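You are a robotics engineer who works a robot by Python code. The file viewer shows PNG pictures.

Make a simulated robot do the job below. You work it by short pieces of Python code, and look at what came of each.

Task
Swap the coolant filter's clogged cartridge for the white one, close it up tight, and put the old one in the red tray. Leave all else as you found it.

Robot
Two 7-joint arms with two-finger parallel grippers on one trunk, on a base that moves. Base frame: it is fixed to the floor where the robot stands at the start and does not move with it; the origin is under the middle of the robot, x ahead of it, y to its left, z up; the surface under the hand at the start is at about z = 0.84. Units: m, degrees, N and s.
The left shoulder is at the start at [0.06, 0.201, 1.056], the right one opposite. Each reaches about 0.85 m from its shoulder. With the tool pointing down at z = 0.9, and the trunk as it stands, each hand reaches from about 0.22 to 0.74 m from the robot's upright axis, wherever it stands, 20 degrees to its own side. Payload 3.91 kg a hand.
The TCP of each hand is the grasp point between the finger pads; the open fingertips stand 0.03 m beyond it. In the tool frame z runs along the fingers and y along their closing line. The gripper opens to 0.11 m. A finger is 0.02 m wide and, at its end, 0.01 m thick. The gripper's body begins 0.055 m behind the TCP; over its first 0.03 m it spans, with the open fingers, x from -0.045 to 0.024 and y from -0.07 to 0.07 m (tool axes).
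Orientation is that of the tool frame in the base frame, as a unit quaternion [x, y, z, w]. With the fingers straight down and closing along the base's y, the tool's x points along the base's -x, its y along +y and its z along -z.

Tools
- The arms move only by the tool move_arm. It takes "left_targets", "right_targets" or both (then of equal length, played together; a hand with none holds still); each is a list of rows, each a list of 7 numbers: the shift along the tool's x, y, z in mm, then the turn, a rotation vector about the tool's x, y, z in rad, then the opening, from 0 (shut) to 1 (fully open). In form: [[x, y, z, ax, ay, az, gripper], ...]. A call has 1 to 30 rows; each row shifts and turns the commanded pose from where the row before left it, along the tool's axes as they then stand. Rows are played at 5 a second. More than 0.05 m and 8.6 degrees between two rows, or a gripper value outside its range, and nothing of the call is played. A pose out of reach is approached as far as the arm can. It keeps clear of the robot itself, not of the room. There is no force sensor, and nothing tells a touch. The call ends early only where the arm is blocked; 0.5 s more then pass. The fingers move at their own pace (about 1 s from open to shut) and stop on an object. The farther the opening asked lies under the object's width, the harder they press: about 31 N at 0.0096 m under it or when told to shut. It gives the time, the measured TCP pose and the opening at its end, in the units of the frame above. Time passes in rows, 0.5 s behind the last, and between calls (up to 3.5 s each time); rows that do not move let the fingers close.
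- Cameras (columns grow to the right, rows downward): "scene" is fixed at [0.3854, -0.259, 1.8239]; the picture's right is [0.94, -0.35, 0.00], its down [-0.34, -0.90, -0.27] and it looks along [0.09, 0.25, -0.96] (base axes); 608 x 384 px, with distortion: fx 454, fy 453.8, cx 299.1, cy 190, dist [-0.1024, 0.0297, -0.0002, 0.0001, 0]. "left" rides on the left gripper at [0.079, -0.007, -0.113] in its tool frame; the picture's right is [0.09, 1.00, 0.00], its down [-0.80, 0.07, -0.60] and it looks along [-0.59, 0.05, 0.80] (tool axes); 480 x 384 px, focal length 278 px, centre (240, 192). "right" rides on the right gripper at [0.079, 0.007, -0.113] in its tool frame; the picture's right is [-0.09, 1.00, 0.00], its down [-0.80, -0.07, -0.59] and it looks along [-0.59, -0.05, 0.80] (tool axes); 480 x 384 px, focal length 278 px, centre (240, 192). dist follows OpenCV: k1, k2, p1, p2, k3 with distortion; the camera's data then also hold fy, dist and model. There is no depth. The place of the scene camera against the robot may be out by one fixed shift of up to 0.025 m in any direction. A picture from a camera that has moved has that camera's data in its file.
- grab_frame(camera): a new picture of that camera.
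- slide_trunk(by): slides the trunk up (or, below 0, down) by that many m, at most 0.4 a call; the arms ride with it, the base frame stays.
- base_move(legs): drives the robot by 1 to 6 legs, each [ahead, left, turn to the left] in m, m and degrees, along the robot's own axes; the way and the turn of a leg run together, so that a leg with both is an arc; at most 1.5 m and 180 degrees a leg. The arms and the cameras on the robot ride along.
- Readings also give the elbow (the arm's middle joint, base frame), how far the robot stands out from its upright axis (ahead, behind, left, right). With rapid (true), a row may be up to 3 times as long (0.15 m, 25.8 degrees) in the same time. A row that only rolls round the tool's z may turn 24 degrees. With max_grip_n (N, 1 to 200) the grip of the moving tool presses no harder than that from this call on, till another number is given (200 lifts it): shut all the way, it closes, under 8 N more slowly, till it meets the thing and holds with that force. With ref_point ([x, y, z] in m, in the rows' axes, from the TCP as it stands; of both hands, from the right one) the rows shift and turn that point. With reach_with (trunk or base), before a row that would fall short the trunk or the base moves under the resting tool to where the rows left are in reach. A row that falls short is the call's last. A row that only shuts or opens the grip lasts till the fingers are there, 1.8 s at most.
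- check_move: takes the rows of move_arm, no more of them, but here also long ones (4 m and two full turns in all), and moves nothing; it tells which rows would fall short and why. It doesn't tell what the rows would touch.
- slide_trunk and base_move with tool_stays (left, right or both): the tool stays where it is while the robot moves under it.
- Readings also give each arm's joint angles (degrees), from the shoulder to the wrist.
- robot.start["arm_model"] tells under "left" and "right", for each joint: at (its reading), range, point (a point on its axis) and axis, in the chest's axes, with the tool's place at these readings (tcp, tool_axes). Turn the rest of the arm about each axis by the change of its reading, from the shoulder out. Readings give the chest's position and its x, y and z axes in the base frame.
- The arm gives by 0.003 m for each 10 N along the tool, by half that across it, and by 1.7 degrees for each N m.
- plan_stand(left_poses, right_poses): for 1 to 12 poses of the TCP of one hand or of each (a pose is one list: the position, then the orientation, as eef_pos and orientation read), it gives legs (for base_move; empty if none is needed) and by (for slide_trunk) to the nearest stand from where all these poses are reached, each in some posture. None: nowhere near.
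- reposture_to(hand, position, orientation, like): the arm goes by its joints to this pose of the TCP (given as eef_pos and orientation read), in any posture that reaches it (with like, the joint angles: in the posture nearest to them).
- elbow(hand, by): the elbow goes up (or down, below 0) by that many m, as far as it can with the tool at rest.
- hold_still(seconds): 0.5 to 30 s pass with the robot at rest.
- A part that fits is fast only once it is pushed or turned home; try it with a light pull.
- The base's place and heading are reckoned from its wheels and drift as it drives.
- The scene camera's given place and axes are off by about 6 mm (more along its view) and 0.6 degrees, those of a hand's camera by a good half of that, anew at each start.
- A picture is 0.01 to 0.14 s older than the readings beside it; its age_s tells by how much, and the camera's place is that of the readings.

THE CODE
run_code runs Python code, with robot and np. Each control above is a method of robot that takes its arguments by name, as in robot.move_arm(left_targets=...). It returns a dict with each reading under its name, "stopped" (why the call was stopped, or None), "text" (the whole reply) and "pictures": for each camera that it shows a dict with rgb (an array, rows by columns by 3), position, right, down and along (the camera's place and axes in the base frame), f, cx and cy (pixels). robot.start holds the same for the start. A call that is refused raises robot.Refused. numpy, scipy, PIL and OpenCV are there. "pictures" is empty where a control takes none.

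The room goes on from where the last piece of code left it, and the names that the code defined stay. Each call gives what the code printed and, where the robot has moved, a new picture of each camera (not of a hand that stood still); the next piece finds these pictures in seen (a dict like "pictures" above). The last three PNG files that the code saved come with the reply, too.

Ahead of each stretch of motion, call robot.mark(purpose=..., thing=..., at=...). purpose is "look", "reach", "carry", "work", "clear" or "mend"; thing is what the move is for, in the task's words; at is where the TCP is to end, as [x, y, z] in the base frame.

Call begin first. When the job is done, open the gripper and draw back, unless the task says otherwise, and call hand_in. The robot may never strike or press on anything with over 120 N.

Request:
begin()

```text
The code runs in /workdir/runs/start0.
time: 0.0
left_eef_pos: [0.3538, 0.1304, 1.1829]
left_orientation: [0.0, 1.0, 0.0, -0.001]
left_width: 0.1099
left_joint angles: [-30.0, 6.0, 1.8, 92.9, -17.2, 92.0, 32.8]
left_elbow: [0.0885, 0.2995, 1.3814]
right_eef_pos: [0.3695, -0.2486, 1.1873]
right_orientation: [0.001, 1.0, 0.0, -0.001]
right_width: 0.1101
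right_joint angles: [5.9, 0.7, 19.0, 90.4, -19.8, 93.4, 12.8]
right_elbow: [0.0627, -0.3174, 1.3735]
trunk travel left (down, up): [-0.5, 0.09]
robot x, y, heading: [0.0001, 0.0011, 0.2]
stands out: [0.414, 0.287, 0.375, 0.387]
chest position: [0.0002, 0.0003, 1.0564]
chest axes: [[1.0, 0.0, -0.0011], [0.0, 1.0, 0.0002], [0.0011, -0.0002, 1.0]]
at 0 s; pictures: scene, right, left
```

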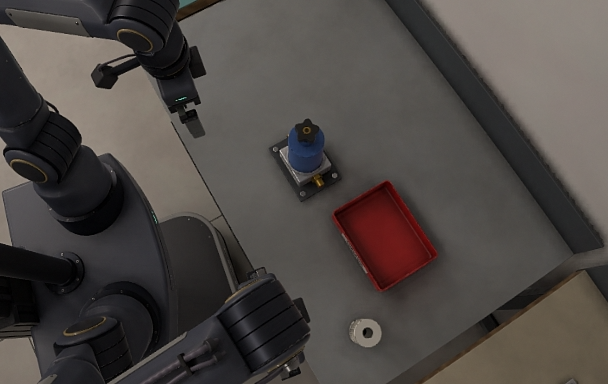

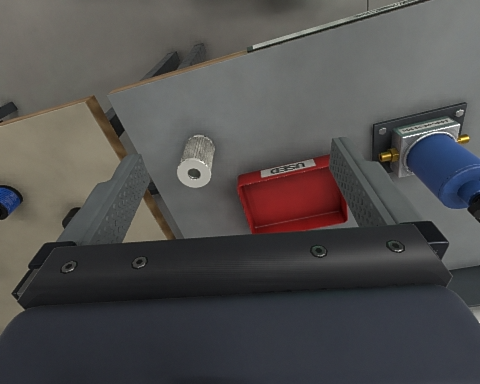

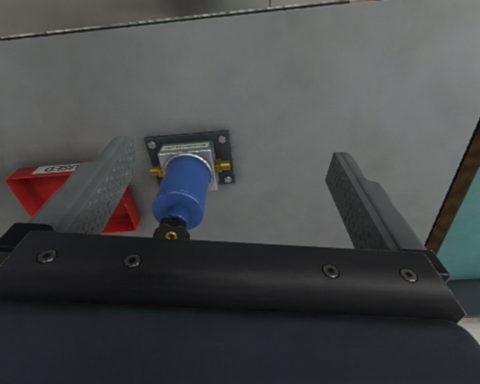

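```python
from PIL import Image
import cv2
print(robot.start.keys())
for k,v in robot.start['pictures'].items():
    print(k,{a:b for a,b in v.items() if a!='rgb'})
P=robot.start['pictures']
def crop(p,box,s,name):
    im=Image.fromarray(p['rgb'] if isinstance(p,dict) else p).crop(box)
    im=im.resize((im.width*s,im.height*s),Image.BICUBIC); im.save(name)
crop(P['scene'],(250,100,450,370),4,'a.png')
crop(P['right'],(340,80,480,240),6,'b.png')
crop(P['left'],(120,110,260,260),6,'c.png')
print(robot.start['arm_model'])
```

```text
dict_keys(['stopped', 'text', 'time', 'left_eef_pos', 'left_orientation', 'left_width', 'left_joint angles', 'left_elbow', 'right_eef_pos', 'right_orientation', 'right_width', 'right_joint angles', 'right_elbow', 'trunk travel left (down, up)', 'robot x, y, heading', 'stands out', 'chest position', 'chest axes', 'pictures', 'arm_model'])
scene {'position': array([ 0.3854, -0.259 ,  1.8239]), 'right': array([ 0.9353, -0.354 ,  0.    ]), 'down': array([-0.3412, -0.9015, -0.2661]), 'along': array([ 0.0942,  0.2489, -0.9639]), 'f': 454.0, 'cx': 299.1, 'cy': 190.0, 'fy': 453.8, 'dist': array([-1.024e-01,  2.970e-02, -2.000e-04,  1.000e-04,  0.000e+00]), 'model': 'radial', 'age_s': 0.076}
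right {'position': array([ 0.2907, -0.2424,  1.301 ]), 'right': array([ 8.990e-02,  9.959e-01, -8.000e-04]), 'down': array([ 0.8014, -0.0719,  0.5938]), 'along': array([ 0.5913, -0.054 , -0.8046]), 'f': 278.0, 'cx': 240.0, 'cy': 192.0, 'age_s': 0.095}
left {'position': array([0.2772, 0.1239, 1.2958]), 'right': array([-8.88e-02,  9.96e-01,  2.00e-04]), 'down': array([0.8012, 0.0713, 0.5942]), 'along': array([ 0.5918,  0.0528, -0.8044]), 'f': 278.0, 'cx': 240.0, 'cy': 192.0, 'age_s': 0.108}
{'left': {'at': [-29.99, 5.95, 1.76, 92.87, -17.15, 91.97, 32.8], 'range': [[-129.0, 129.0], [-84.0, 118.0], [-147.0, 147.0], [2.0, 152.0], [-164.0, 164.0], [-115.0, 115.0], [-172.0, 172.0]], 'point': [[0.059, 0.1464, -0.1509], [0.0588, 0.2016, 0.0002], [0.0678, 0.2313, 0.0968], [0.0888, 0.3005, 0.3221], [0.1727, 0.2465, 0.3256], [0.3509, 0.1316, 0.3331], [0.351, 0.1316, 0.2631]], 'axis': [[-0.001, 0.3431, 0.9393], [0.5002, 0.8135, -0.2966], [-0.0888, -0.2926, -0.9521], [0.5264, 0.7977, -0.2942], [-0.8401, 0.5413, -0.0355], [0.5416, 0.8406, 0.0005], [-0.0012, 0.0002, 1.0]], 'slides': [False, False, False, False, False, False, False], 'tcp': [0.3512, 0.1316, 0.1281], 'tool_axes': [[-1.0, -0.0001, -0.0012], [-0.0001, 1.0, -0.0002], [0.0012, -0.0002, -1.0]]}, 'right': {'at': [5.92, 0.67, 19.01, 90.37, -19.78, 93.41, 12.8], 'range': [[-129.0, 129.0], [-84.0, 118.0], [-147.0, 147.0], [2.0, 152.0], [-164.0, 164.0], [-115.0, 115.0], [-172.0, 172.0]], 'point': [[0.059, -0.146, -0.1509], [0.0588, -0.2012, 0.0003], [0.0599, -0.236, 0.0955], [0.0624, -0.3174, 0.3177], [0.1596, -0.2955, 0.3239], [0.3662, -0.2491, 0.3371], [0.3664, -0.2491, 0.2671]], 'axis': [[0.001, 0.3427, -0.9395], [0.1028, 0.9344, 0.341], [0.0106, -0.3438, 0.939], [-0.2268, 0.9137, 0.3371], [0.9738, 0.2188, 0.0622], [-0.2192, 0.9757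, -0.0007], [0.0028, -0.0001, -1.0]], 'slides': [False, False, False, False, False, False, False], 'tcp': [0.3668, -0.2491, 0.1321], 'tool_axes': [[-1.0, 0.0024, -0.0028], [0.0024, 1.0, -0.0001], [0.0028, -0.0001, -1.0]]}}
at 0 s; pictures: a.png, b.png, c.png
```

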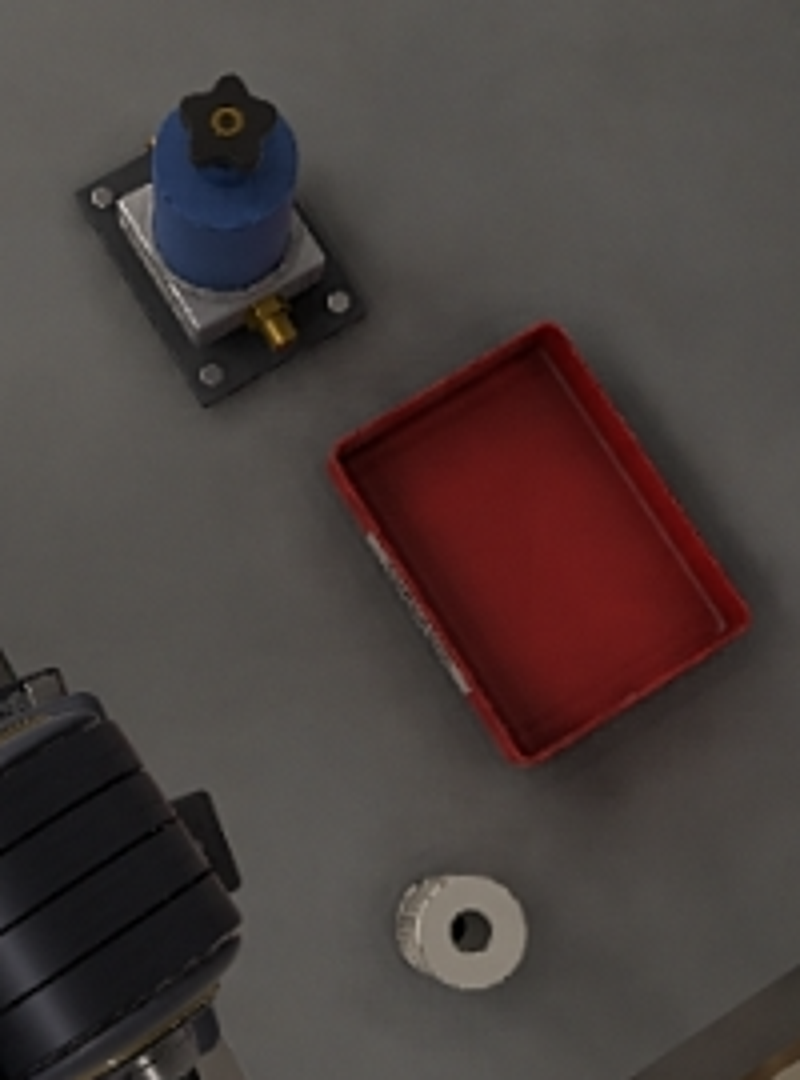

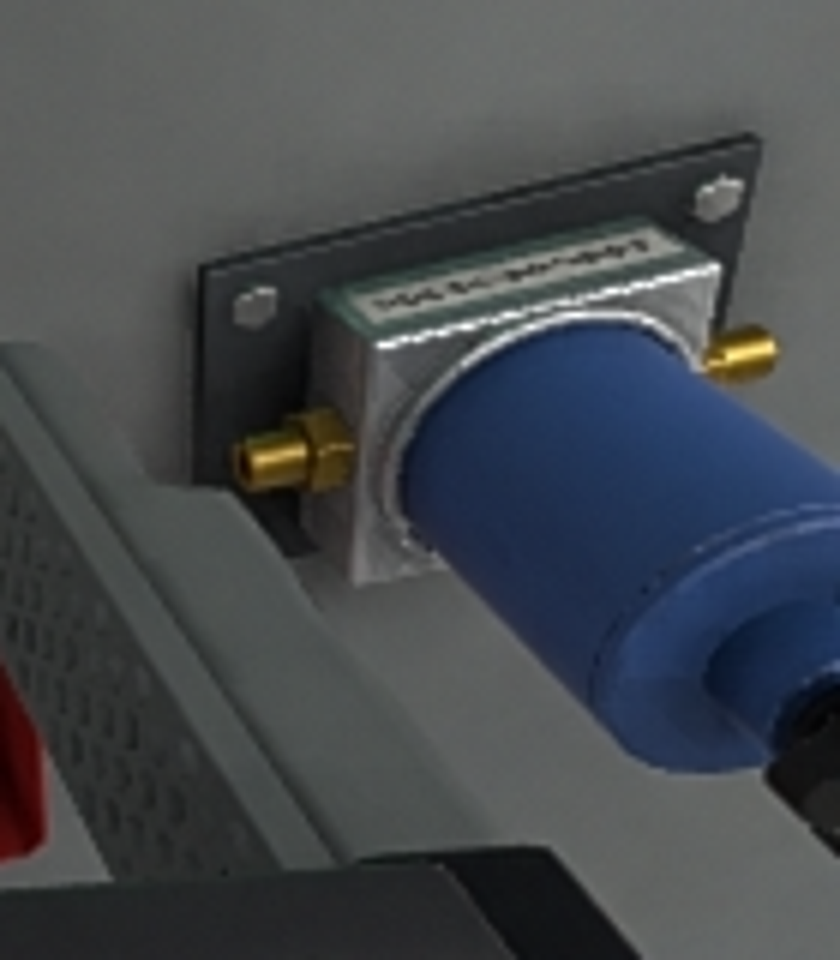

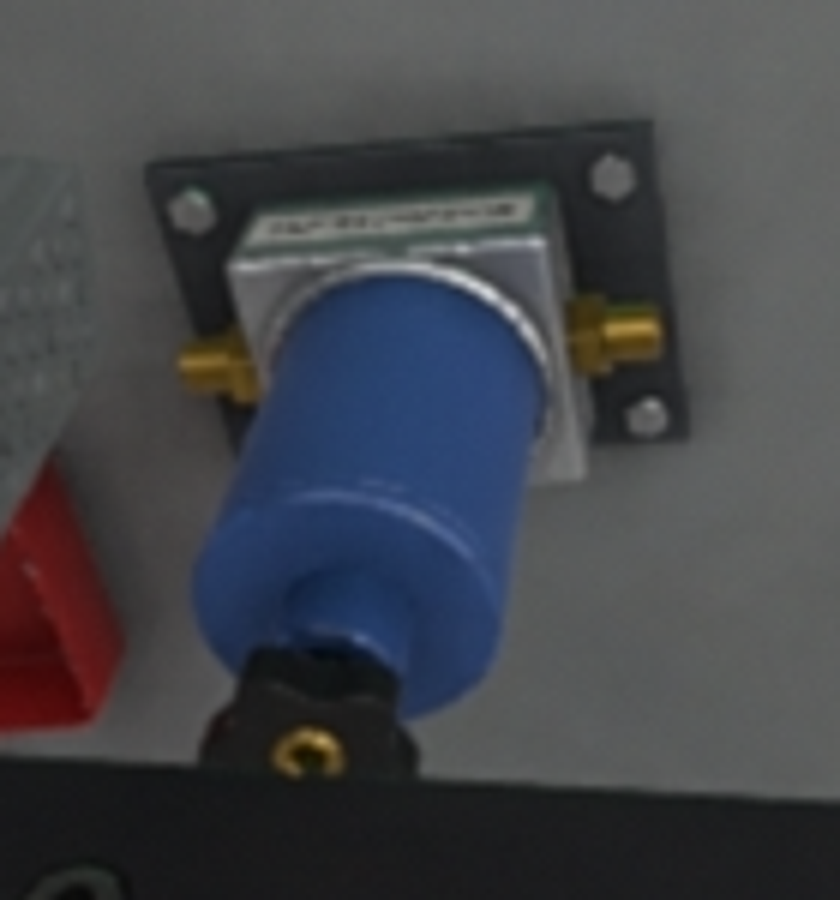

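```python
from scipy.spatial.transform import Rotation as Rot
from scipy.optimize import least_squares
def ray(p,u,v):
    if 'dist' in p and p['dist'] is not None:
        K=np.array([[p['f'],0,p['cx']],[0,p.get('fy',p['f']),p['cy']],[0,0,1.]])
        x,y=cv2.undistortPoints(np.array([[[u,v]]],float),K,np.array(p['dist']))[0,0]
    else:
        x=(u-p['cx'])/p['f'];y=(v-p['cy'])/p['f']
    d=p['along']+x*p['right']+y*p['down']
    return np.array(p['position']),d/np.linalg.norm(d)
def proj(p,X):
    X=np.atleast_2d(X)-p['position']
    c=np.stack([X@p['right'],X@p['down'],X@p['along']],1)
    x=c[:,0]/c[:,2];y=c[:,1]/c[:,2]
    if 'dist' in p and p['dist'] is not None:
        k1,k2,p1,p2,k3=p['dist'];r2=x*x+y*y;g=1+k1*r2+k2*r2*r2
        x,y=x*g+2*p1*x*y+p2*(r2+2*x*x),y*g+p1*(r2+2*y*y)+2*p2*x*y
    return np.stack([p['f']*x+p['cx'],p.get('fy',p['f'])*y+p['cy']],1)
def tri(obs):
    A=np.zeros((3,3));b=np.zeros(3);rs=[ray(*o) for o in obs]
    for o,d in rs:
        M=np.eye(3)-np.outer(d,d);A+=M;b+=M@o
    X=np.linalg.solve(A,b)
    return X.round(4),[round(float(np.linalg.norm(np.cross(X-o,d)))*1000,1) for o,d in rs]
def onz(p,u,v,z):
    o,d=ray(p,u,v);return (o+d*(z-o[2])/d[2]).round(4)
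S,R,L=P['scene'],P['right'],P['left']
def s_(x,y):return (S,250+x/4-.5,100+y/4-.5)
def r_(x,y):return (R,340+x/6-.5,80+y/6-.5)
def l_(x,y):return (L,120+x/6-.5,110+y/6-.5)
for n,ob in {'bolt near right':[s_(210,374),r_(256,306),l_(192,211)],'bolt near left':[s_(101,196),r_(719,197),l_(612,177)],
 'bolt far left':[l_(647,415)], 'knob':[s_(227,121),l_(308,756)],
 'blk near right':[s_(196,332),r_(377,347),l_(230,266)],'blk near left':[s_(120,204),r_(720,263),l_(545,240)],
 'port r':[s_(283,342),r_(241,466),l_(181,369)],
 'white':[s_(471,931),(R,194,174)]}.items():
    if len(ob)>1:
        print(n,tri(ob), tri(ob[1:]) if len(ob)>2 else '')
crop(R,(150,110,370,250),5,'a.png')
crop(S,(280,105,335,175),14,'b.png')
crop(R,(0,0,480,384),2,'c.png')
```

```text
bolt near right (array([ 0.4985, -0.0163,  0.8634]), [15.9, 9.2, 12.4]) (array([ 0.5157, -0.0132,  0.8463]), [1.4, 1.4])
bolt near left (array([0.4778, 0.1027, 0.8629]), [15.7, 10.0, 12.0]) (array([0.4948, 0.1105, 0.8441]), [1.3, 1.3])
knob (array([0.5208, 0.0534, 1.051 ]), [11.3, 11.3]) 
blk near right (array([0.497 , 0.0013, 0.8954]), [16.6, 9.3, 13.0]) (array([0.5146, 0.0058, 0.8793]), [1.3, 1.3])
blk near left (array([0.4834, 0.0857, 0.892 ]), [15.8, 8.9, 12.8]) (array([0.5001, 0.0936, 0.8754]), [1.7, 1.7])
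port r (array([ 0.5392, -0.0188,  0.8829]), [15.2, 9.5, 12.9]) (array([ 0.5589, -0.016 ,  0.865 ]), [2.0, 2.0])
white (array([ 0.4899, -0.3283,  0.9788]), [4.3, 4.3])
at 0 s; pictures: a.png, b.png, c.png
```

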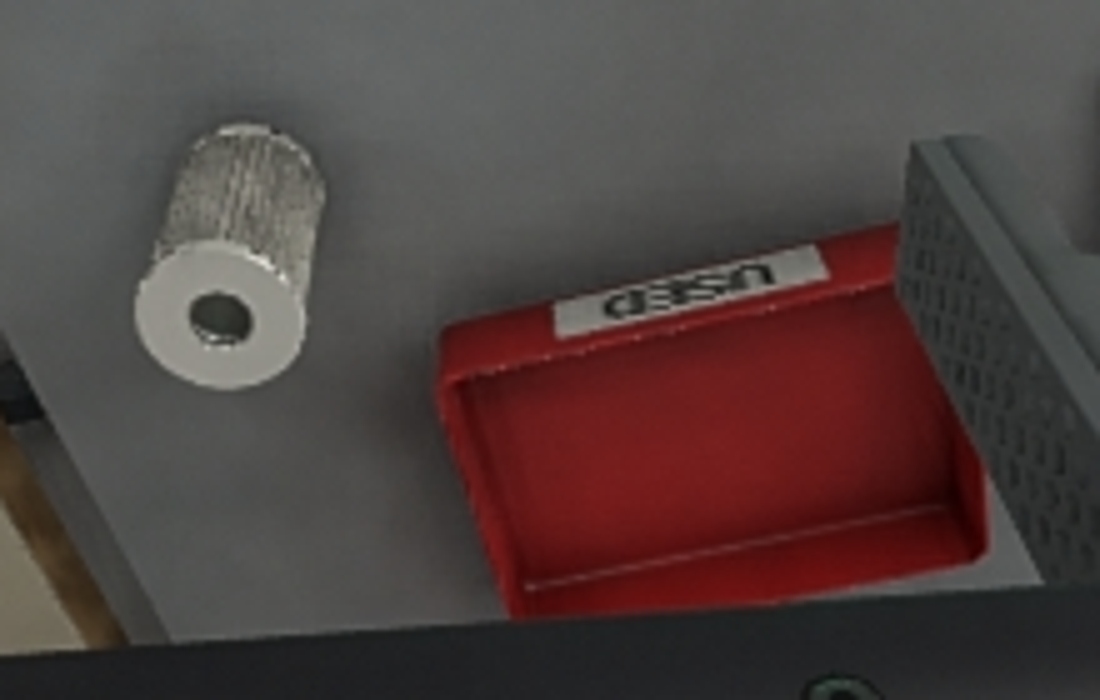

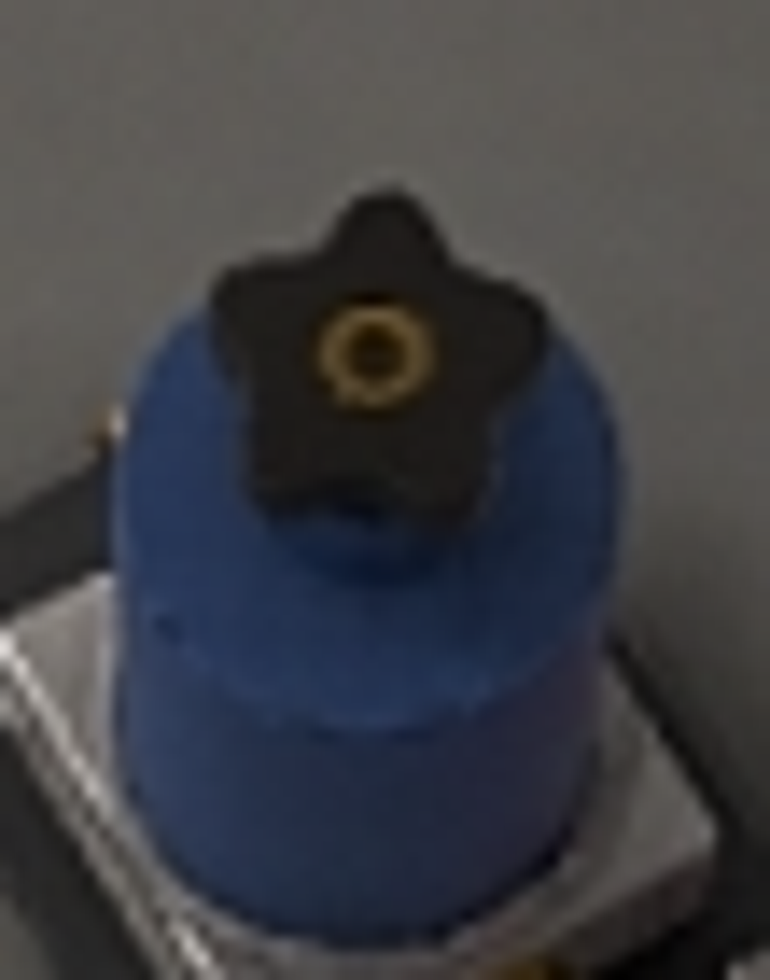

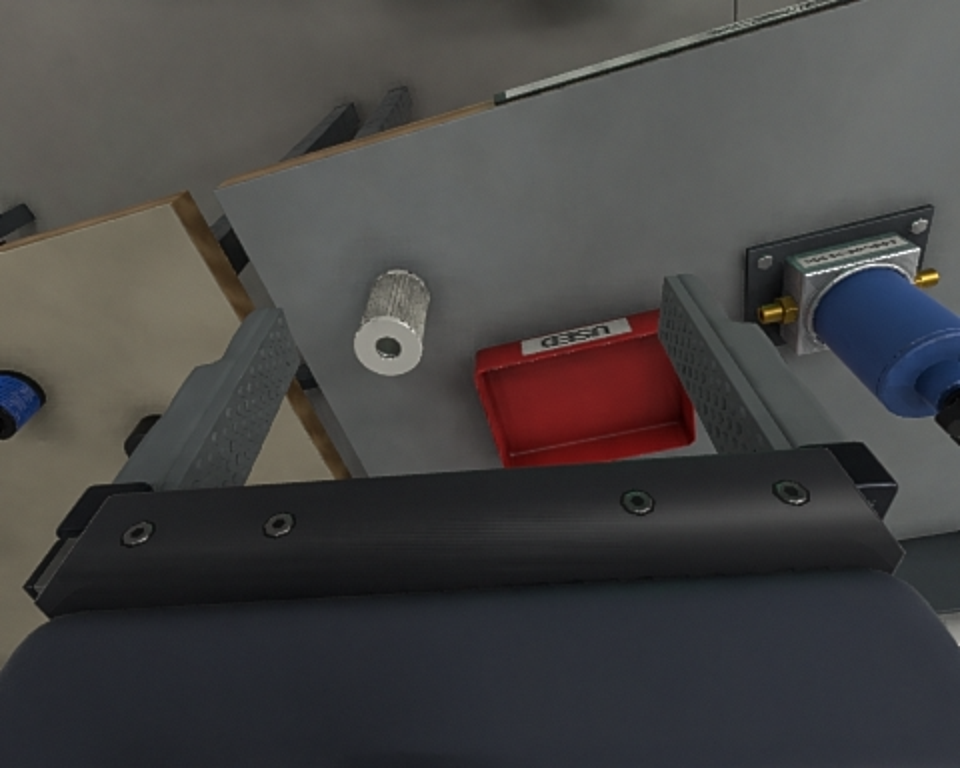

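```python
pts=[[s_(210,374),r_(256,306),l_(192,211)],[s_(101,196),r_(719,197),l_(612,177)],[s_(196,332),r_(377,347),l_(230,266)],[s_(120,204),r_(720,263),l_(545,240)],[s_(283,342),r_(241,466),l_(181,369)]]
Xs=[tri(o[1:])[0] for o in pts]
def shifted(p,d):
    q=dict(p);q['position']=p['position']+d;return q
def res(d):
    q=shifted(S,d);return np.concatenate([proj(q,X)[0]-o[0][1:] for X,o in zip(Xs,pts)]+[d*30])
dS=least_squares(res,np.zeros(3)).x;print(dS,res(dS).round(1))
S2=shifted(S,dS)
print('knob',tri([(S2,280+375/14-.5,105+353/14-.5),l_(308,756)]))
print('white',tri([(S2,)+s_(471,931)[1:],(R,150+221/5-.5,110+317/5-.5)]))
for n,xy in {'b1':(210,374),'b2':(101,196),'b3':(338,301)}.items(): print(n,onz(S2,*s_(*xy)[1:],0.846))
print(onz(L,*l_(647,415)[1:],0.846))
for xy in [(330,460),(549,319),(752,620),(520,768)]: print('tray',onz(S2,*s_(*xy)[1:],0.875))
for xy in [(443,385),(987,550)]: print('trayR',onz(R,150+xy[0]/5-.5,110+xy[1]/5-.5,0.875))
print(tri([(S2,)+s_(520,768)[1:],(R,150+440/5-.5,110+380/5-.5)]))
for xy in [(178,22),(169,115),(313,383),(590,255),(400,0)]: print('table',onz(S2,*xy,0.836))
```

```text
[ 0.02904977 -0.00295154  0.02248475] [ 0.   0.2  0.2  0.5  0.1 -0.7 -0.5 -0.6  0.2  0.6  0.9 -0.1  0.7]
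knob (array([0.5497, 0.0561, 1.0335]), [0.0, 0.0])
white (array([ 0.5286, -0.3418,  0.9147]), [1.2, 1.2])
b1 [ 0.5159 -0.0126  0.846 ]
b2 [0.4945 0.1112 0.846 ]
b3 [0.6005 0.002  0.846 ]
[0.5782 0.1261 0.846 ]
tray [ 0.557  -0.0887  0.875 ]
tray [ 0.7021 -0.0573  0.875 ]
tray [ 0.7378 -0.2522  0.875 ]
tray [ 0.5893 -0.2787  0.875 ]
trayR [ 0.5907 -0.2734  0.875 ]
trayR [ 0.6933 -0.0587  0.875 ]
(array([ 0.59  , -0.2766,  0.8722]), [2.1, 2.1])
table [0.3775 0.541  0.836 ]
table [0.2828 0.2898 0.836 ]
table [ 0.3915 -0.405   0.836 ]
table [ 1.0872 -0.3853  0.836 ]
table [0.9528 0.3971 0.836 ]
at 0 s; pictures: none, as the robot has not moved
```

```python
from PIL import ImageDraw
def circ(c,r,z,n=72):
    t=np.linspace(0,2*np.pi,n+1);return np.stack([c[0]+r*np.cos(t),c[1]+r*np.sin(t),np.full(n+1,z)],1)
def over(p,box,s,curves,name=None):
    im=Image.fromarray(p['rgb']).crop(box);im=im.resize((im.width*s,im.height*s),Image.BICUBIC)
    d=ImageDraw.Draw(im)
    for cv in curves:
        uv=(proj(p,cv)+.5-np.array(box[:2]))*s
        for u,v in uv: d.ellipse([u-1,v-1,u+1,v+1],fill=(255,255,0))
    if name: im.save(name)
    return im
def fitc(obs,x0,fix=None):
    # obs: list (p,u,v) on a horizontal circle; params cx,cy,r,z
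    def f(x):
        out=[]
        for p,u,v in obs:
            o,d=ray(p,u,v);X=o+d*(x[3]-o[2])/d[2]
            out.append((np.hypot(X[0]-x[0],X[1]-x[1])-x[2])*1000)
        if fix:
            for i,val in fix.items(): out.append((x[i]-val)*1e4)
        return np.array(out)
    r=least_squares(f,x0);return r.x.round(4),r.fun.round(1)
s14=lambda x,y:(S2,280+x/14-.5,105+y/14-.5)
top=[l_(192,590),l_(240,520),l_(330,492),l_(420,512),l_(480,565),l_(502,630),l_(460,697),l_(215,652),r_(592,690),r_(640,600),r_(720,540),r_(820,510),r_(640,765),r_(720,775),s14(115,490),s14(170,630),s14(370,735),s14(520,690),s14(625,490),s14(180,325),s14(580,365)]
print(fitc(top,[.548,.056,.034,.99]))
bot=[l_(400,276),l_(320,295),l_(275,350),l_(480,300),l_(540,370),r_(402,470),r_(450,380),r_(520,335),r_(600,320),r_(670,340),s14(370,945),s14(200,895),s14(540,880)]
print(fitc(bot,[.548,.056,.034,.88]))
neck=[l_(310,637),l_(365,652)]
nb=[l_(290,605),l_(345,568),l_(400,600),r_(708,670),r_(750,610),r_(820,590),s14(370,585),s14(285,550)]
print(fitc(nb,[.548,.056,.014,.99]))
r5=lambda x,y:(R,150+x/5-.5,110+y/5-.5)
s4=lambda x,y:(S2,)+s_(x,y)[1:]
print(fitc([r5(136,315),r5(220,241),r5(306,315),r5(222,389),s4(414,931),s4(471,875),s4(528,931),s4(471,988)],[.528,-.34,.025,.91]))
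print(fitc([r5(190,317),r5(221,291),r5(253,317),r5(221,345)],[.528,-.34,.025,.91],{3:.915}))
print(fitc([r5(245,124),r5(190,150),r5(305,150),r5(327,195)],[.528,-.34,.025,.84],{0:.528,1:-.341,2:.025}))
lobes=[s14(385,183),s14(210,290),s14(258,510),s14(465,532),s14(551,325)]
for o in lobes:
    X=onz(*o,1.031)-np.array([.5497,.0561,0]);print(X,np.hypot(*X[:2]),np.degrees(np.arctan2(X[1],X[0])))
```

```text
(array([0.5498, 0.0557, 0.0373, 0.9812]), array([ 0.7, -3.2, -3.3, -2.5, -1.9,  0.7,  2.6,  2. , -0.8,  1.9,  3.9,
        4.1, -2.2, -1. ,  0.1, -1.4, -0.3, -0.4, -0.3,  1.6, -0.3]))
(array([0.5482, 0.0562, 0.039 , 0.8849]), array([-2.6, -1.6,  0.4, -2.2, -0.2, -1.7,  2. ,  2.6,  1.8,  1.9, -1. ,
       -0.7,  1.3]))
(array([0.546 , 0.0554, 0.0136, 0.9836]), array([ 0.4, -4.3, -0.2, -0.5,  2.2,  4.1, -0.1, -1.6]))
(array([ 0.5285, -0.3417,  0.0281,  0.9151]), array([-1.4,  0.5,  1.1,  1. ,  0.1, -2.1,  0.4,  0.4]))
(array([ 0.5293, -0.3404,  0.0105,  0.915 ]), array([-0.1,  0.1, -0.1,  0.1,  0. ]))
(array([ 0.528 , -0.341 ,  0.025 ,  0.8214]), array([-0.5,  1.3,  0.2,  3.6,  0. ,  0.3,  0.5]))
[0.0109 0.0244 1.031 ] 0.026723959287500806 65.92866659041158
[-0.0177  0.0179  1.031 ] 0.025173398658107287 134.6781169846012
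[-0.023  -0.0151  1.031 ] 0.027513814711886114 -146.71423065939183
[ 0.0024 -0.0282  1.031 ] 0.028301943396169812 -85.13548556223934
[ 0.0247 -0.0037  1.031 ] 0.02497558808116443 -8.519422157411084
at 0 s; pictures: none, as the robot has not moved
```

```python
from scipy.spatial.transform import Slerp
R0=Rot.from_quat([0,1,0,0])
def down(yaw): return Rot.from_euler('z',yaw,degrees=True)*R0
def yaw_of(q):
    m=(Rot.from_quat(q) if not isinstance(q,Rot) else q).as_matrix();return np.degrees(np.arctan2(-m[0,1],m[1,1]))
last=robot.start
cmd={h:dict(p=np.array(last[h+'_eef_pos']),R=Rot.from_quat(last[h+'_orientation']),g=1.0) for h in('left','right')}
for h in cmd: cmd[h]['yaw']=yaw_of(cmd[h]['R'])
def rows_from(h,poses):
    p,Rr=cmd[h]['p'],cmd[h]['R'];rows=[]
    for (q,Q,g) in poses:
        rows.append([*(Rr.inv().apply(np.array(q)-p)*1000),*(Rr.inv()*Q).as_rotvec(),float(np.clip(g,0,1))]);p,Rr=np.array(q),Q
    return [[float(x) for x in r] for r in rows]
def show(r,hs=('left','right')):
    for h in hs:
        e=np.array(r[h+'_eef_pos'])-cmd[h]['p'];er=(Rot.from_quat(r[h+'_orientation'])*cmd[h]['R'].inv()).as_rotvec()
        print(h,'t',r['time'],'pos',np.round(r[h+'_eef_pos'],4),'yaw %.1f'%yaw_of(r[h+'_orientation']),'w',r[h+'_width'],'err mm',(e*1000).round(1),'deg',np.degrees(er).round(2),'J',r[h+'_joint angles'],'stopped',r['stopped'])
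def play(left=None,right=None,quiet=False,**kw):
    # poses: (p,yaw,g)
    global last
    a={}
    for h,ps in(('left',left),('right',right)):
        if ps: a[h+'_targets']=rows_from(h,[(p,down(y),g) for p,y,g in ps])
    r=robot.move_arm(**a,**kw);last=r
    for h,ps in(('left',left),('right',right)):
        if ps: cmd[h].update(p=np.array(ps[-1][0],float),R=down(ps[-1][1]),yaw=ps[-1][1],g=ps[-1][2])
    if not quiet or r['stopped']: show(r,[h for h,ps in(('left',left),('right',right)) if ps])
    if r['stopped']: print(r['text'])
    return r
def check(left=None,right=None):
    a={}
    for h,ps in(('left',left),('right',right)):
        if ps: a[h+'_targets']=rows_from(h,[(p,down(y),g) for p,y,g in ps])
    return robot.check_move(**a)['text']
def ease(n,k=0.25):
    # trapezoid speed profile
    t=(np.arange(n)+.5)/n;v=np.minimum(1,np.minimum(t,1-t)/k+0.15);s=np.cumsum(v);return s/s[-1]
def path(h,wps,yaw=None,g=None,n=None,start=None,round_=0.03,vmax=0.04,wmax=8.4,yspan=(0,1),gspan=(0,1),k=0.25):
    c=start or (cmd[h]['p'],cmd[h]['yaw'],cmd[h]['g'])
    y0,g0=c[1],c[2];yaw=y0 if yaw is None else yaw;g=g0 if g is None else g
    W=[np.array(c[0],float)]+[np.array(w,float) for w in wps];pts=[W[0]]
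    for i in range(1,len(W)-1):
        a,b,cc=W[i-1],W[i],W[i+1];la,lb=np.linalg.norm(a-b),np.linalg.norm(cc-b)
        rr=min(round_,la/2,lb/2);A=b+(a-b)/la*rr;B=b+(cc-b)/lb*rr
        for t in np.linspace(0,1,12): pts.append((1-t)**2*A+2*t*(1-t)*b+t*t*B)
    pts.append(W[-1]);pts=np.array(pts);d=np.r_[0,np.cumsum(np.linalg.norm(np.diff(pts,axis=0),axis=1))]
    def mk(n):
        s=ease(n,k);f=lambda sp:np.clip((s-sp[0])/(sp[1]-sp[0]),0,1)
        Pp=np.stack([np.interp(s*d[-1],d,pts[:,j]) for j in range(3)],1)
        return [(Pp[i],y0+(yaw-y0)*f(yspan)[i],g0+(g-g0)*f(gspan)[i]) for i in range(n)]
    if n: return mk(n)
    for n in range(1,200):
        ps=mk(n);pp=np.array([W[0]]+[x[0] for x in ps]);yy=np.array([y0]+[x[1] for x in ps])
        if np.linalg.norm(np.diff(pp,axis=0),axis=1).max()<=vmax and np.abs(np.diff(yy)).max()<=wmax: return ps
AX=np.array([0.549,0.056])
ps=path('left',[[*AX,1.085]],yaw=-170,g=0.68,k=0.15);print(len(ps),check(left=ps))
for y0,y1 in[(-170,118),(-170,154),(-188,136),(-206,118)]:
    ps=[([.45,.09,1.13],y0/2,.7),([*AX,1.085],y0,.7),([*AX,1.035],y0,.7)]+[([*AX,1.035],y,.7) for y in np.linspace(y0,y1,10)[1:]]
    print(y0,y1,check(left=ps))
```

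```text
23 every row is in reach
-170 118 every row is in reach
-170 154 every row is in reach
-188 136 every row is in reach
-206 118 every row is in reach
at 0 s; pictures: scene
```

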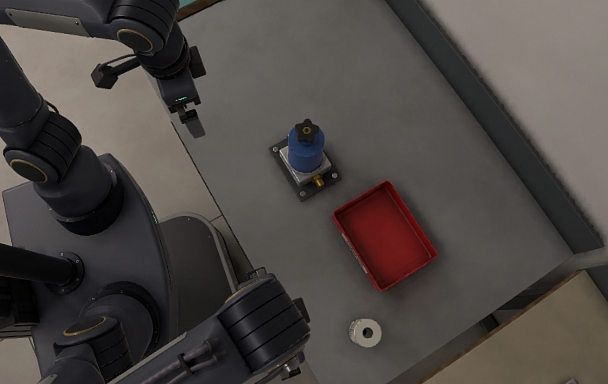

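```python
robot.mark(purpose='reach',thing='filter knob',at=[0.549,0.056,1.035])
r=play(left=path('left',[[*AX,1.085]],yaw=-170,g=0.68,k=0.15))
```

```text
left t 5.8 pos [0.5509 0.0568 1.0842] yaw -170.0 w 0.0751 err mm [ 1.9  0.8 -0.8] deg [ 0.12 -0.1  -0.02] J [-12.1, 44.7, 23.6, 61.1, -33.6, 88.5, -134.8] stopped None
at 6 s; pictures: scene, left
```

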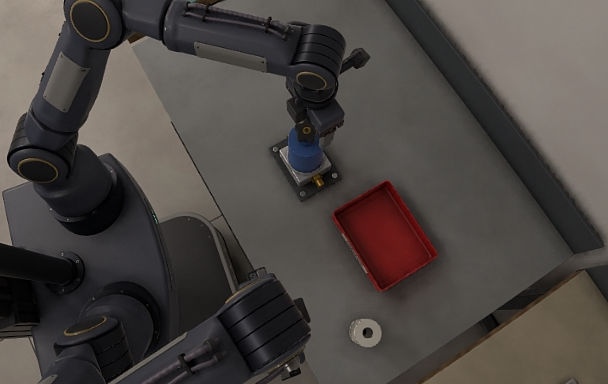

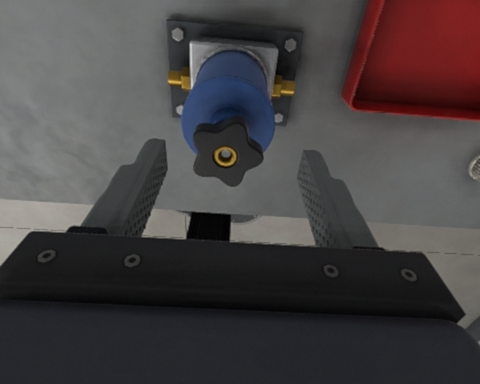

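```python
L1=seen['left'];print({a:b for a,b in L1.items() if a!='rgb'})
crop(L1,(160,10,310,200),6,'a.png')
crop(L1,(185,110,270,195),12,'b.png')
rr=robot.grab_frame(camera='right');R1=rr['pictures']['right'];crop(R1,(340,80,480,280),5,'c.png')
print(rr['text'])
```

```text
{'position': array([0.6249, 0.0768, 1.1996]), 'right': array([ 2.586e-01, -9.660e-01, -8.000e-04]), 'down': array([-0.7775, -0.2087,  0.5932]), 'along': array([-0.5732, -0.1528, -0.8051]), 'f': 278.0, 'cx': 240.0, 'cy': 192.0, 'age_s': 0.081}
taken
at 6 s; pictures: a.png, b.png, c.png
```

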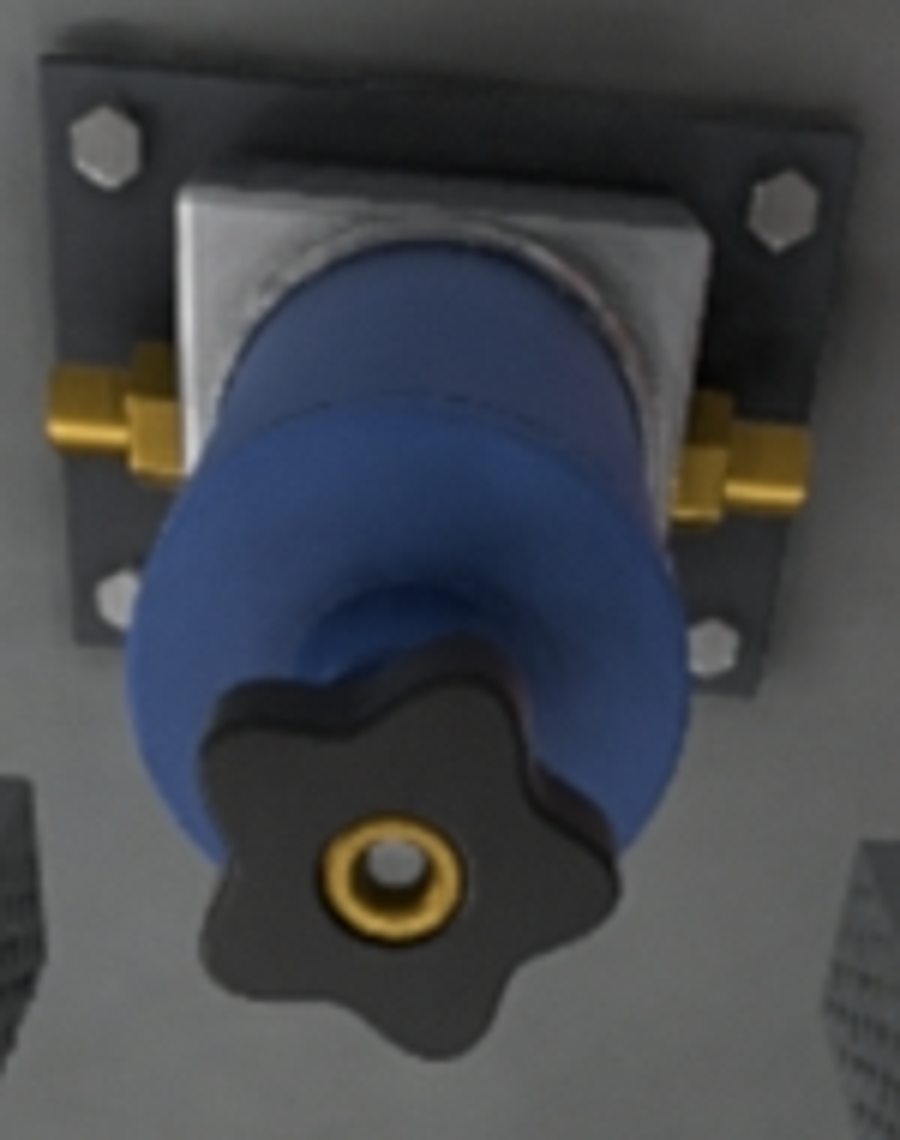

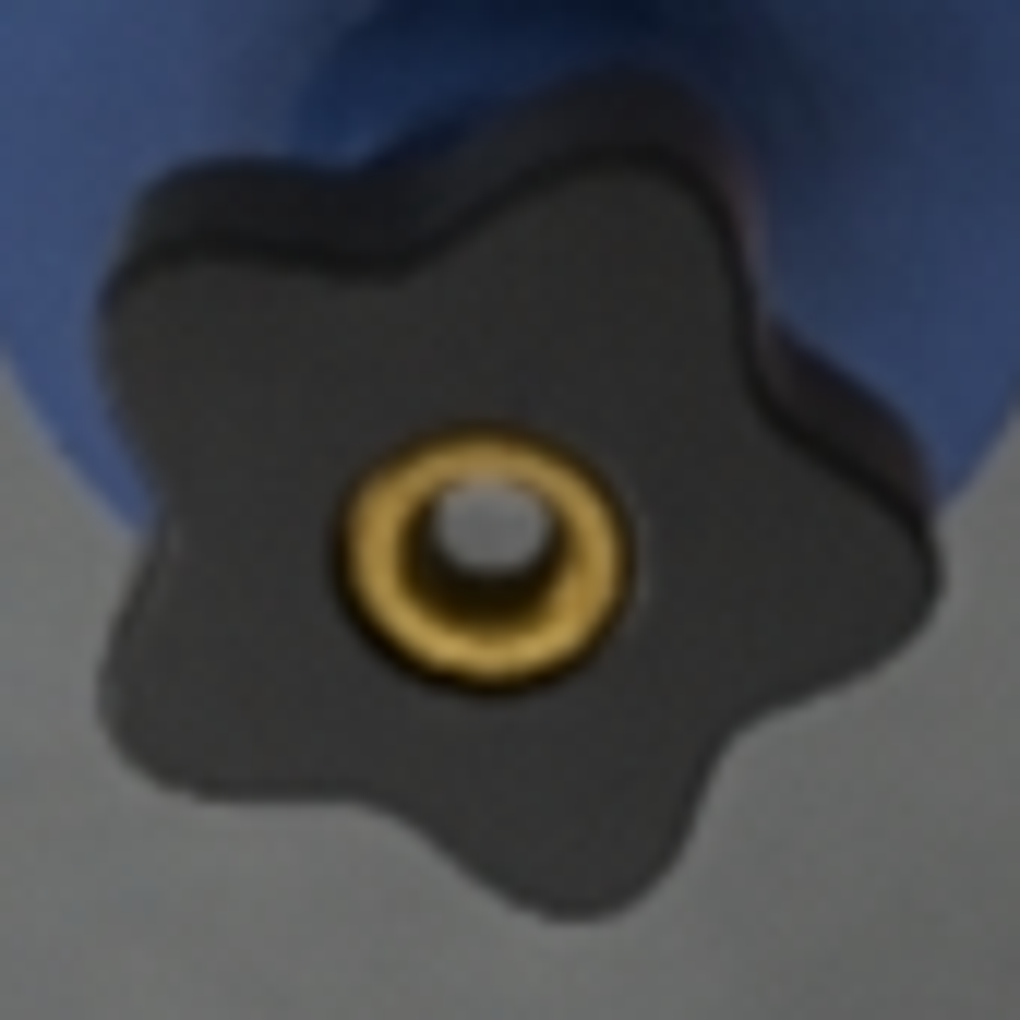

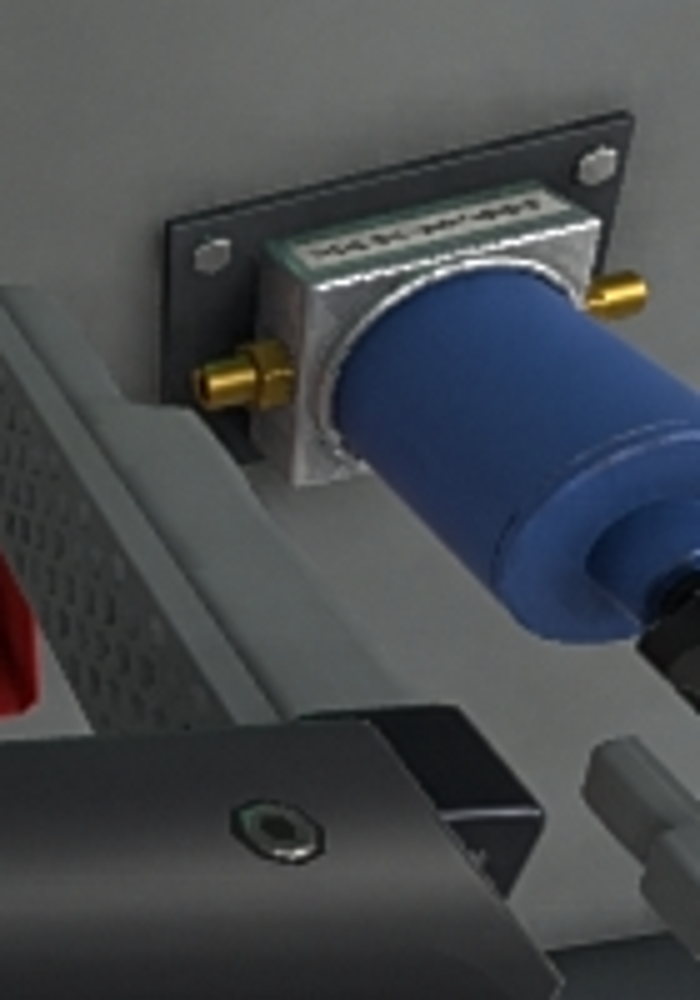

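```python
a6=lambda x,y:(L1,160+x/6-.5,10+y/6-.5)
b12=lambda x,y:(L1,185+x/12-.5,110+y/12-.5)
K,e=tri([b12(485,558),l_(308,756)]);print(K,e)
print(tri([b12(485,558),l_(308,756),s14(375,353)]))
print('far left bolt',tri([a6(106,149),l_(647,415)]))
print('near right bolt',tri([a6(714,649),l_(192,211),r_(256,306)]))
print('far right bolt',tri([a6(784,212),s4(338,301)]))
print('blk far left',tri([a6(181,193),l_(583,480)]))
print('blk far right',tri([a6(711,236),r_(355,585)]))
for xy in[(665,165),(938,580),(590,922),(120,750),(125,285)]:
    X=onz(*b12(*xy),K[2]-.001)-K;print(X,np.hypot(*X[:2]).round(4),np.degrees(np.arctan2(X[1],X[0])).round(1))
for xy in[(420,265),(765,400),(735,738),(390,810),(165,500)]:
    X=onz(*b12(*xy),K[2]-.001)-K;print(X,np.hypot(*X[:2]).round(4),np.degrees(np.arctan2(X[1],X[0])).round(1))
for z in np.arange(1.033,0.97,-.005): print(round(z,3),((proj(L1,[K[0],K[1],z])[0]+.5-[185,110])*12).round(), ((proj(L1,[K[0]+.0255,K[1]-.002,z])[0]+.5-[185,110])*12).round())
top2=[a6(127,670),a6(160,535),a6(270,425),a6(410,397),a6(560,440),a6(660,545),a6(691,690),a6(625,845),a6(220,865)]
print(fitc(top2+top,[.548,.056,.034,.99]))
print(fitc(top2,[.548,.056,.034,.99],{0:K[0],1:K[1]}))
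bot2=[a6(430,240),a6(300,285),a6(228,375),a6(560,290),a6(630,400)]
print(fitc(bot2+bot,[.548,.056,.034,.88]))
```

```text
[0.5386 0.0614 1.0441] [2.5, 2.5]
(array([0.5432, 0.0584, 1.0416]), [7.2, 1.3, 7.4])
far left bolt (array([0.5681, 0.1285, 0.8622]), [2.6, 2.6])
near right bolt (array([ 0.5105, -0.011 ,  0.8525]), [6.3, 3.1, 5.3])
far right bolt (array([0.5945, 0.0051, 0.8478]), [6.7, 6.7])
blk far left (array([0.5706, 0.1108, 0.8954]), [2.5, 2.5])
blk far right (array([0.5887, 0.022 , 0.8798]), [5.1, 5.1])
[ 0.0237 -0.0012 -0.001 ] 0.0237 -2.9
[ 0.0049 -0.0213 -0.001 ] 0.0219 -77.0
[-0.0216 -0.0088 -0.001 ] 0.0233 -157.8
[-0.017   0.0192 -0.001 ] 0.0256 131.5
[ 0.0105  0.0235 -0.001 ] 0.0257 65.9
[ 0.0154  0.0093 -0.001 ] 0.018 31.1
[ 0.0127 -0.0095 -0.001 ] 0.0159 -36.8
[-0.0074 -0.0135 -0.001 ] 0.0154 -118.7
[-0.017   0.0039 -0.001 ] 0.0174 167.1
[-0.001   0.0194 -0.001 ] 0.0194 93.0
1.033 [535. 478.] [690.  59.]
1.028 [538. 437.] [689.  24.]
1.023 [540. 398.] [689. -10.]
1.018 [543. 360.] [688. -42.]
1.013 [546. 323.] [688. -72.]
1.008 [548. 288.] [ 688. -102.]
1.003 [550. 255.] [ 687. -130.]
0.998 [553. 222.] [ 687. -157.]
0.993 [555. 191.] [ 686. -183.]
0.988 [557. 161.] [ 686. -208.]
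0.983 [559. 132.] [ 686. -231.]
0.978 [561. 104.] [ 686. -255.]
0.973 [563.  77.] [ 685. -277.]
(array([0.5436, 0.0573, 0.0375, 0.9873]), array([ 8. ,  4.3, -0.1, -4.9, -8.2, -9.2, -7.1, -1.2, 10.4,  0.1, -4.5,
       -5. , -4.3, -3.3, -0.3,  2.1,  1.7,  5.8,  6.8,  6.2,  2.9,  1.9,
       -0.7, -6.6, -5.5,  1.4,  4.4,  5.5, -4.4,  3.8]))
(array([0.5386, 0.0615, 0.0369, 0.9931]), array([ 2. ,  1.7,  1.4,  0.2, -0.7, -1.6, -2.4, -2.1,  1.6, -0.2,  1.1]))
(array([0.5429, 0.0573, 0.0368, 0.8866]), array([-2.8,  2.6,  7.7, -7. , -7.5, -4.6, -2. ,  2.5, -4. ,  0.3,  3.2,
        3.5,  2. , -0.4, -0.8,  1.7, -1.9,  7.4]))
at 6 s; pictures: none, as the robot has not moved
```

```python
def mosaic(items,s,name):
    ims=[Image.fromarray(np.clip((p['rgb']/255.)**0.7*255,0,255).astype('uint8')).crop(b) for p,b in items]
    ims=[i.resize((i.width*s,i.height*s),Image.BICUBIC) for i in ims]
    W=sum(i.width for i in ims);H=max(i.height for i in ims);m=Image.new('RGB',(W,H));x=0
    for i in ims: m.paste(i,(x,0));x+=i.width
    m.save(name)
mosaic([(L1,(130,130,180,190)),(L1,(290,140,340,200))],12,'a.png')
mosaic([(L,(95,125,145,185)),(L,(320,140,370,200))],12,'b.png')
mosaic([(R,(105,140,155,200)),(R,(320,125,370,185))],12,'c.png')
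```

```text
at 6 s; pictures: a.png, b.png, c.png
```

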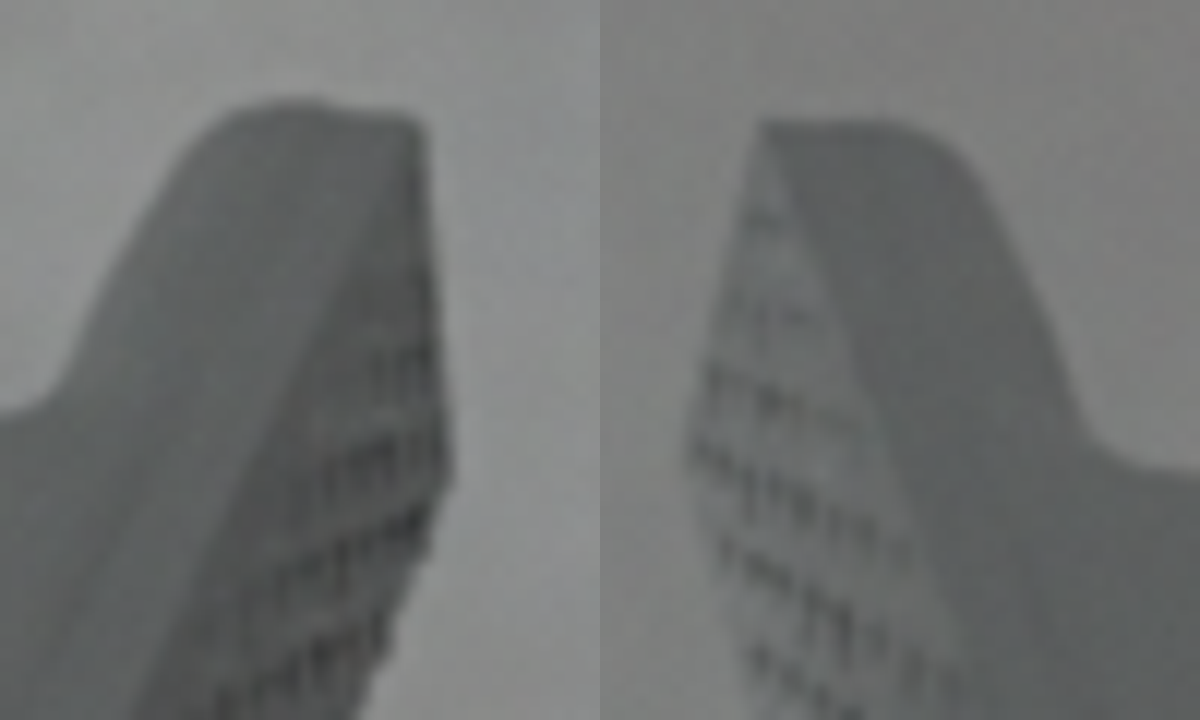

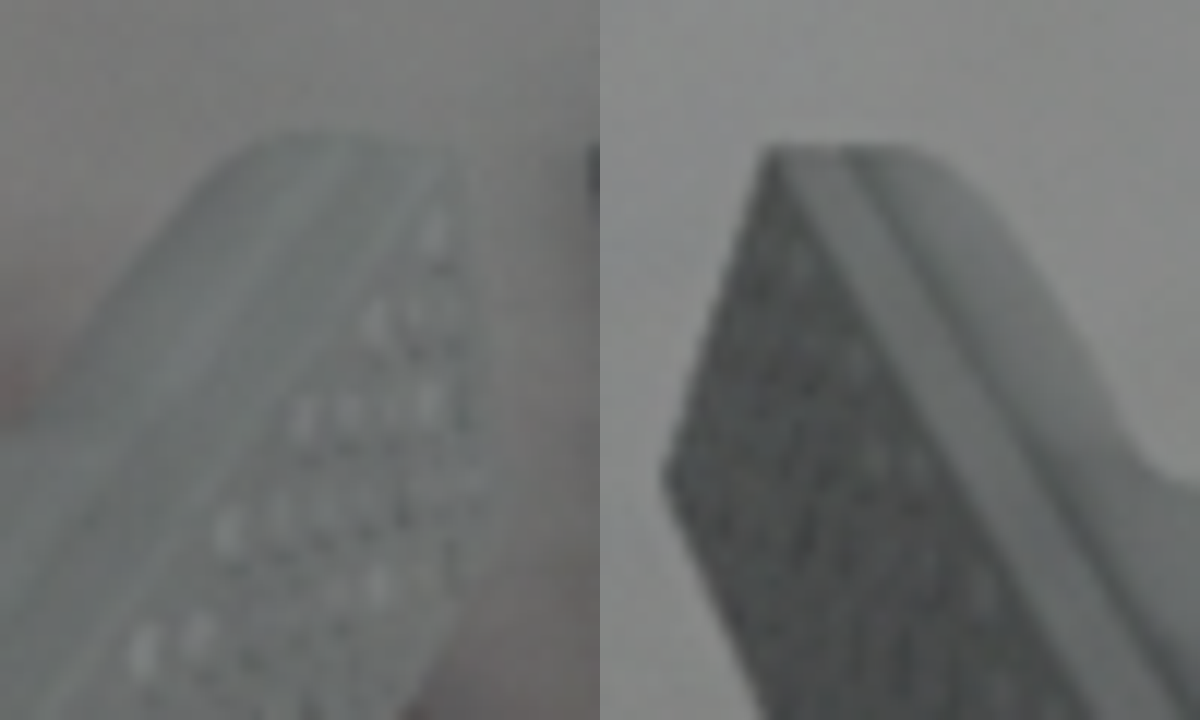

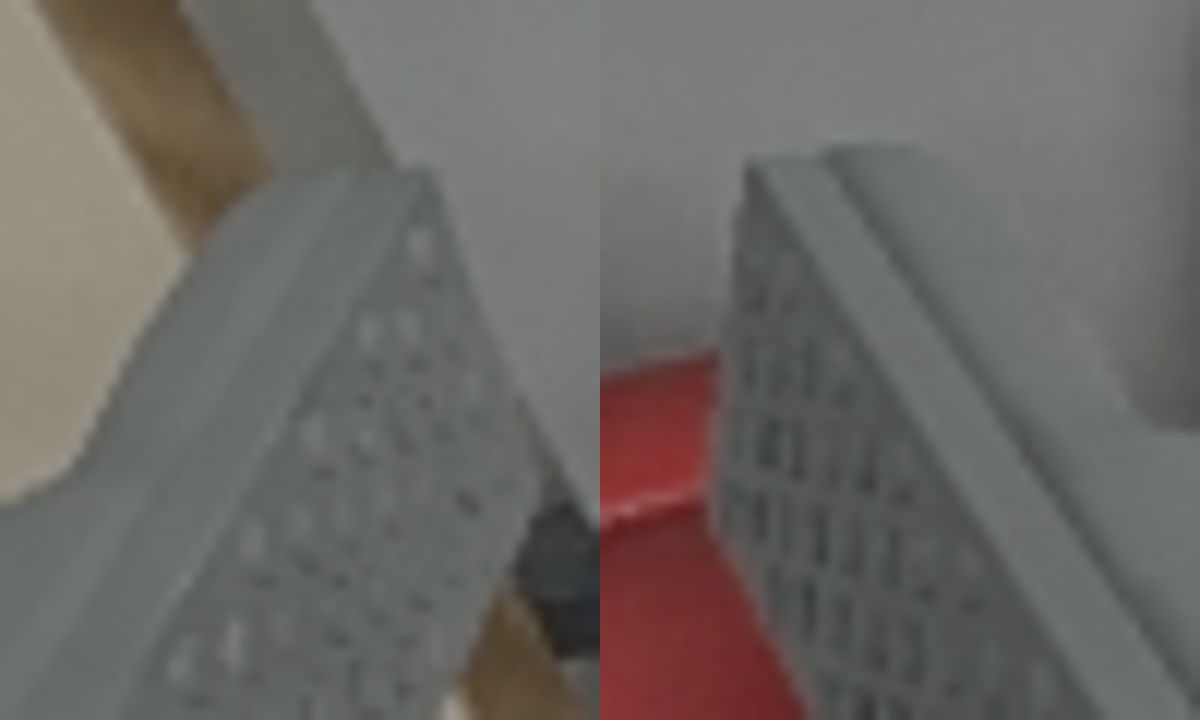

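```python
r=robot.hold_still(seconds=0.5);show(r);print(r['text'])
def mount(p,pos,q):
    Q=Rot.from_quat(q);return Q.inv().apply(p['position']-np.array(pos)).round(4),Q.inv().apply(np.array([p['right'],p['down'],p['along']])).round(4)
print(mount(L,robot.start['left_eef_pos'],robot.start['left_orientation']))
print(mount(L1,r['left_eef_pos'],r['left_orientation']))
print(mount(last['pictures']['left'],last['left_eef_pos'],last['left_orientation']))
print(mount(R,robot.start['right_eef_pos'],robot.start['right_orientation']))
print(mount(R1,r['right_eef_pos'],r['right_orientation']))
```

```text
left t 6.4 pos [0.551  0.057  1.0841] yaw -170.0 w 0.0751 err mm [ 2.   1.  -0.9] deg [ 0.12 -0.1  -0.02] J [-12.1, 44.7, 23.6, 61.1, -33.6, 88.5, -134.8] stopped None
right t 6.4 pos [ 0.3698 -0.2488  1.1876] yaw -0.1 w 0.1101 err mm [ 0.3 -0.2  0.3] deg [0. 0. 0.] J [5.9, 0.6, 19.0, 90.3, -19.7, 93.5, 12.8] stopped None
time: 6.4
left_eef_pos: [0.551, 0.057, 1.0841]
left_orientation: [0.996, 0.087, 0.001, -0.001]
left_width: 0.0751
left_joint angles: [-12.1, 44.7, 23.6, 61.1, -33.6, 88.5, -134.8]
left_elbow: [0.2923, 0.2381, 1.2992]
right_eef_pos: [0.3698, -0.2488, 1.1876]
right_orientation: [0.001, 1.0, 0.0, -0.001]
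right_width: 0.1101
right_joint angles: [5.9, 0.6, 19.0, 90.3, -19.7, 93.5, 12.8]
right_elbow: [0.0644, -0.3176, 1.3724]
trunk travel left (down, up): [-0.5, 0.09]
robot x, y, heading: [0.0001, 0.0011, 0.2]
stands out: [0.652, 0.287, 0.317, 0.387]
chest position: [0.0014, -0.0003, 1.0562]
chest axes: [[1.0, 0.0, -0.0018], [0.0, 1.0, 0.0005], [0.0018, -0.0005, 1.0]]
(array([ 0.0768, -0.0065, -0.1127]), array([[ 0.0888,  0.996 , -0.    ],
       [-0.8   ,  0.0713, -0.5958],
       [-0.5934,  0.0528,  0.8032]]))
(array([ 0.0765, -0.0069, -0.1153]), array([[ 8.720e-02,  9.962e-01, -8.000e-04],
       [-8.006e-01,  6.970e-02, -5.951e-01],
       [-5.928e-01,  5.260e-02,  8.037e-01]]))
Traceback (most recent call last):
  File "code10", line 7, in <module>
    print(mount(last['pictures']['left'],last['left_eef_pos'],last['left_orientation']))
                ~~~~~~~~~~~~~~~~^^^^^^^^
KeyError: 'left'
at 6 s; pictures: scene
```

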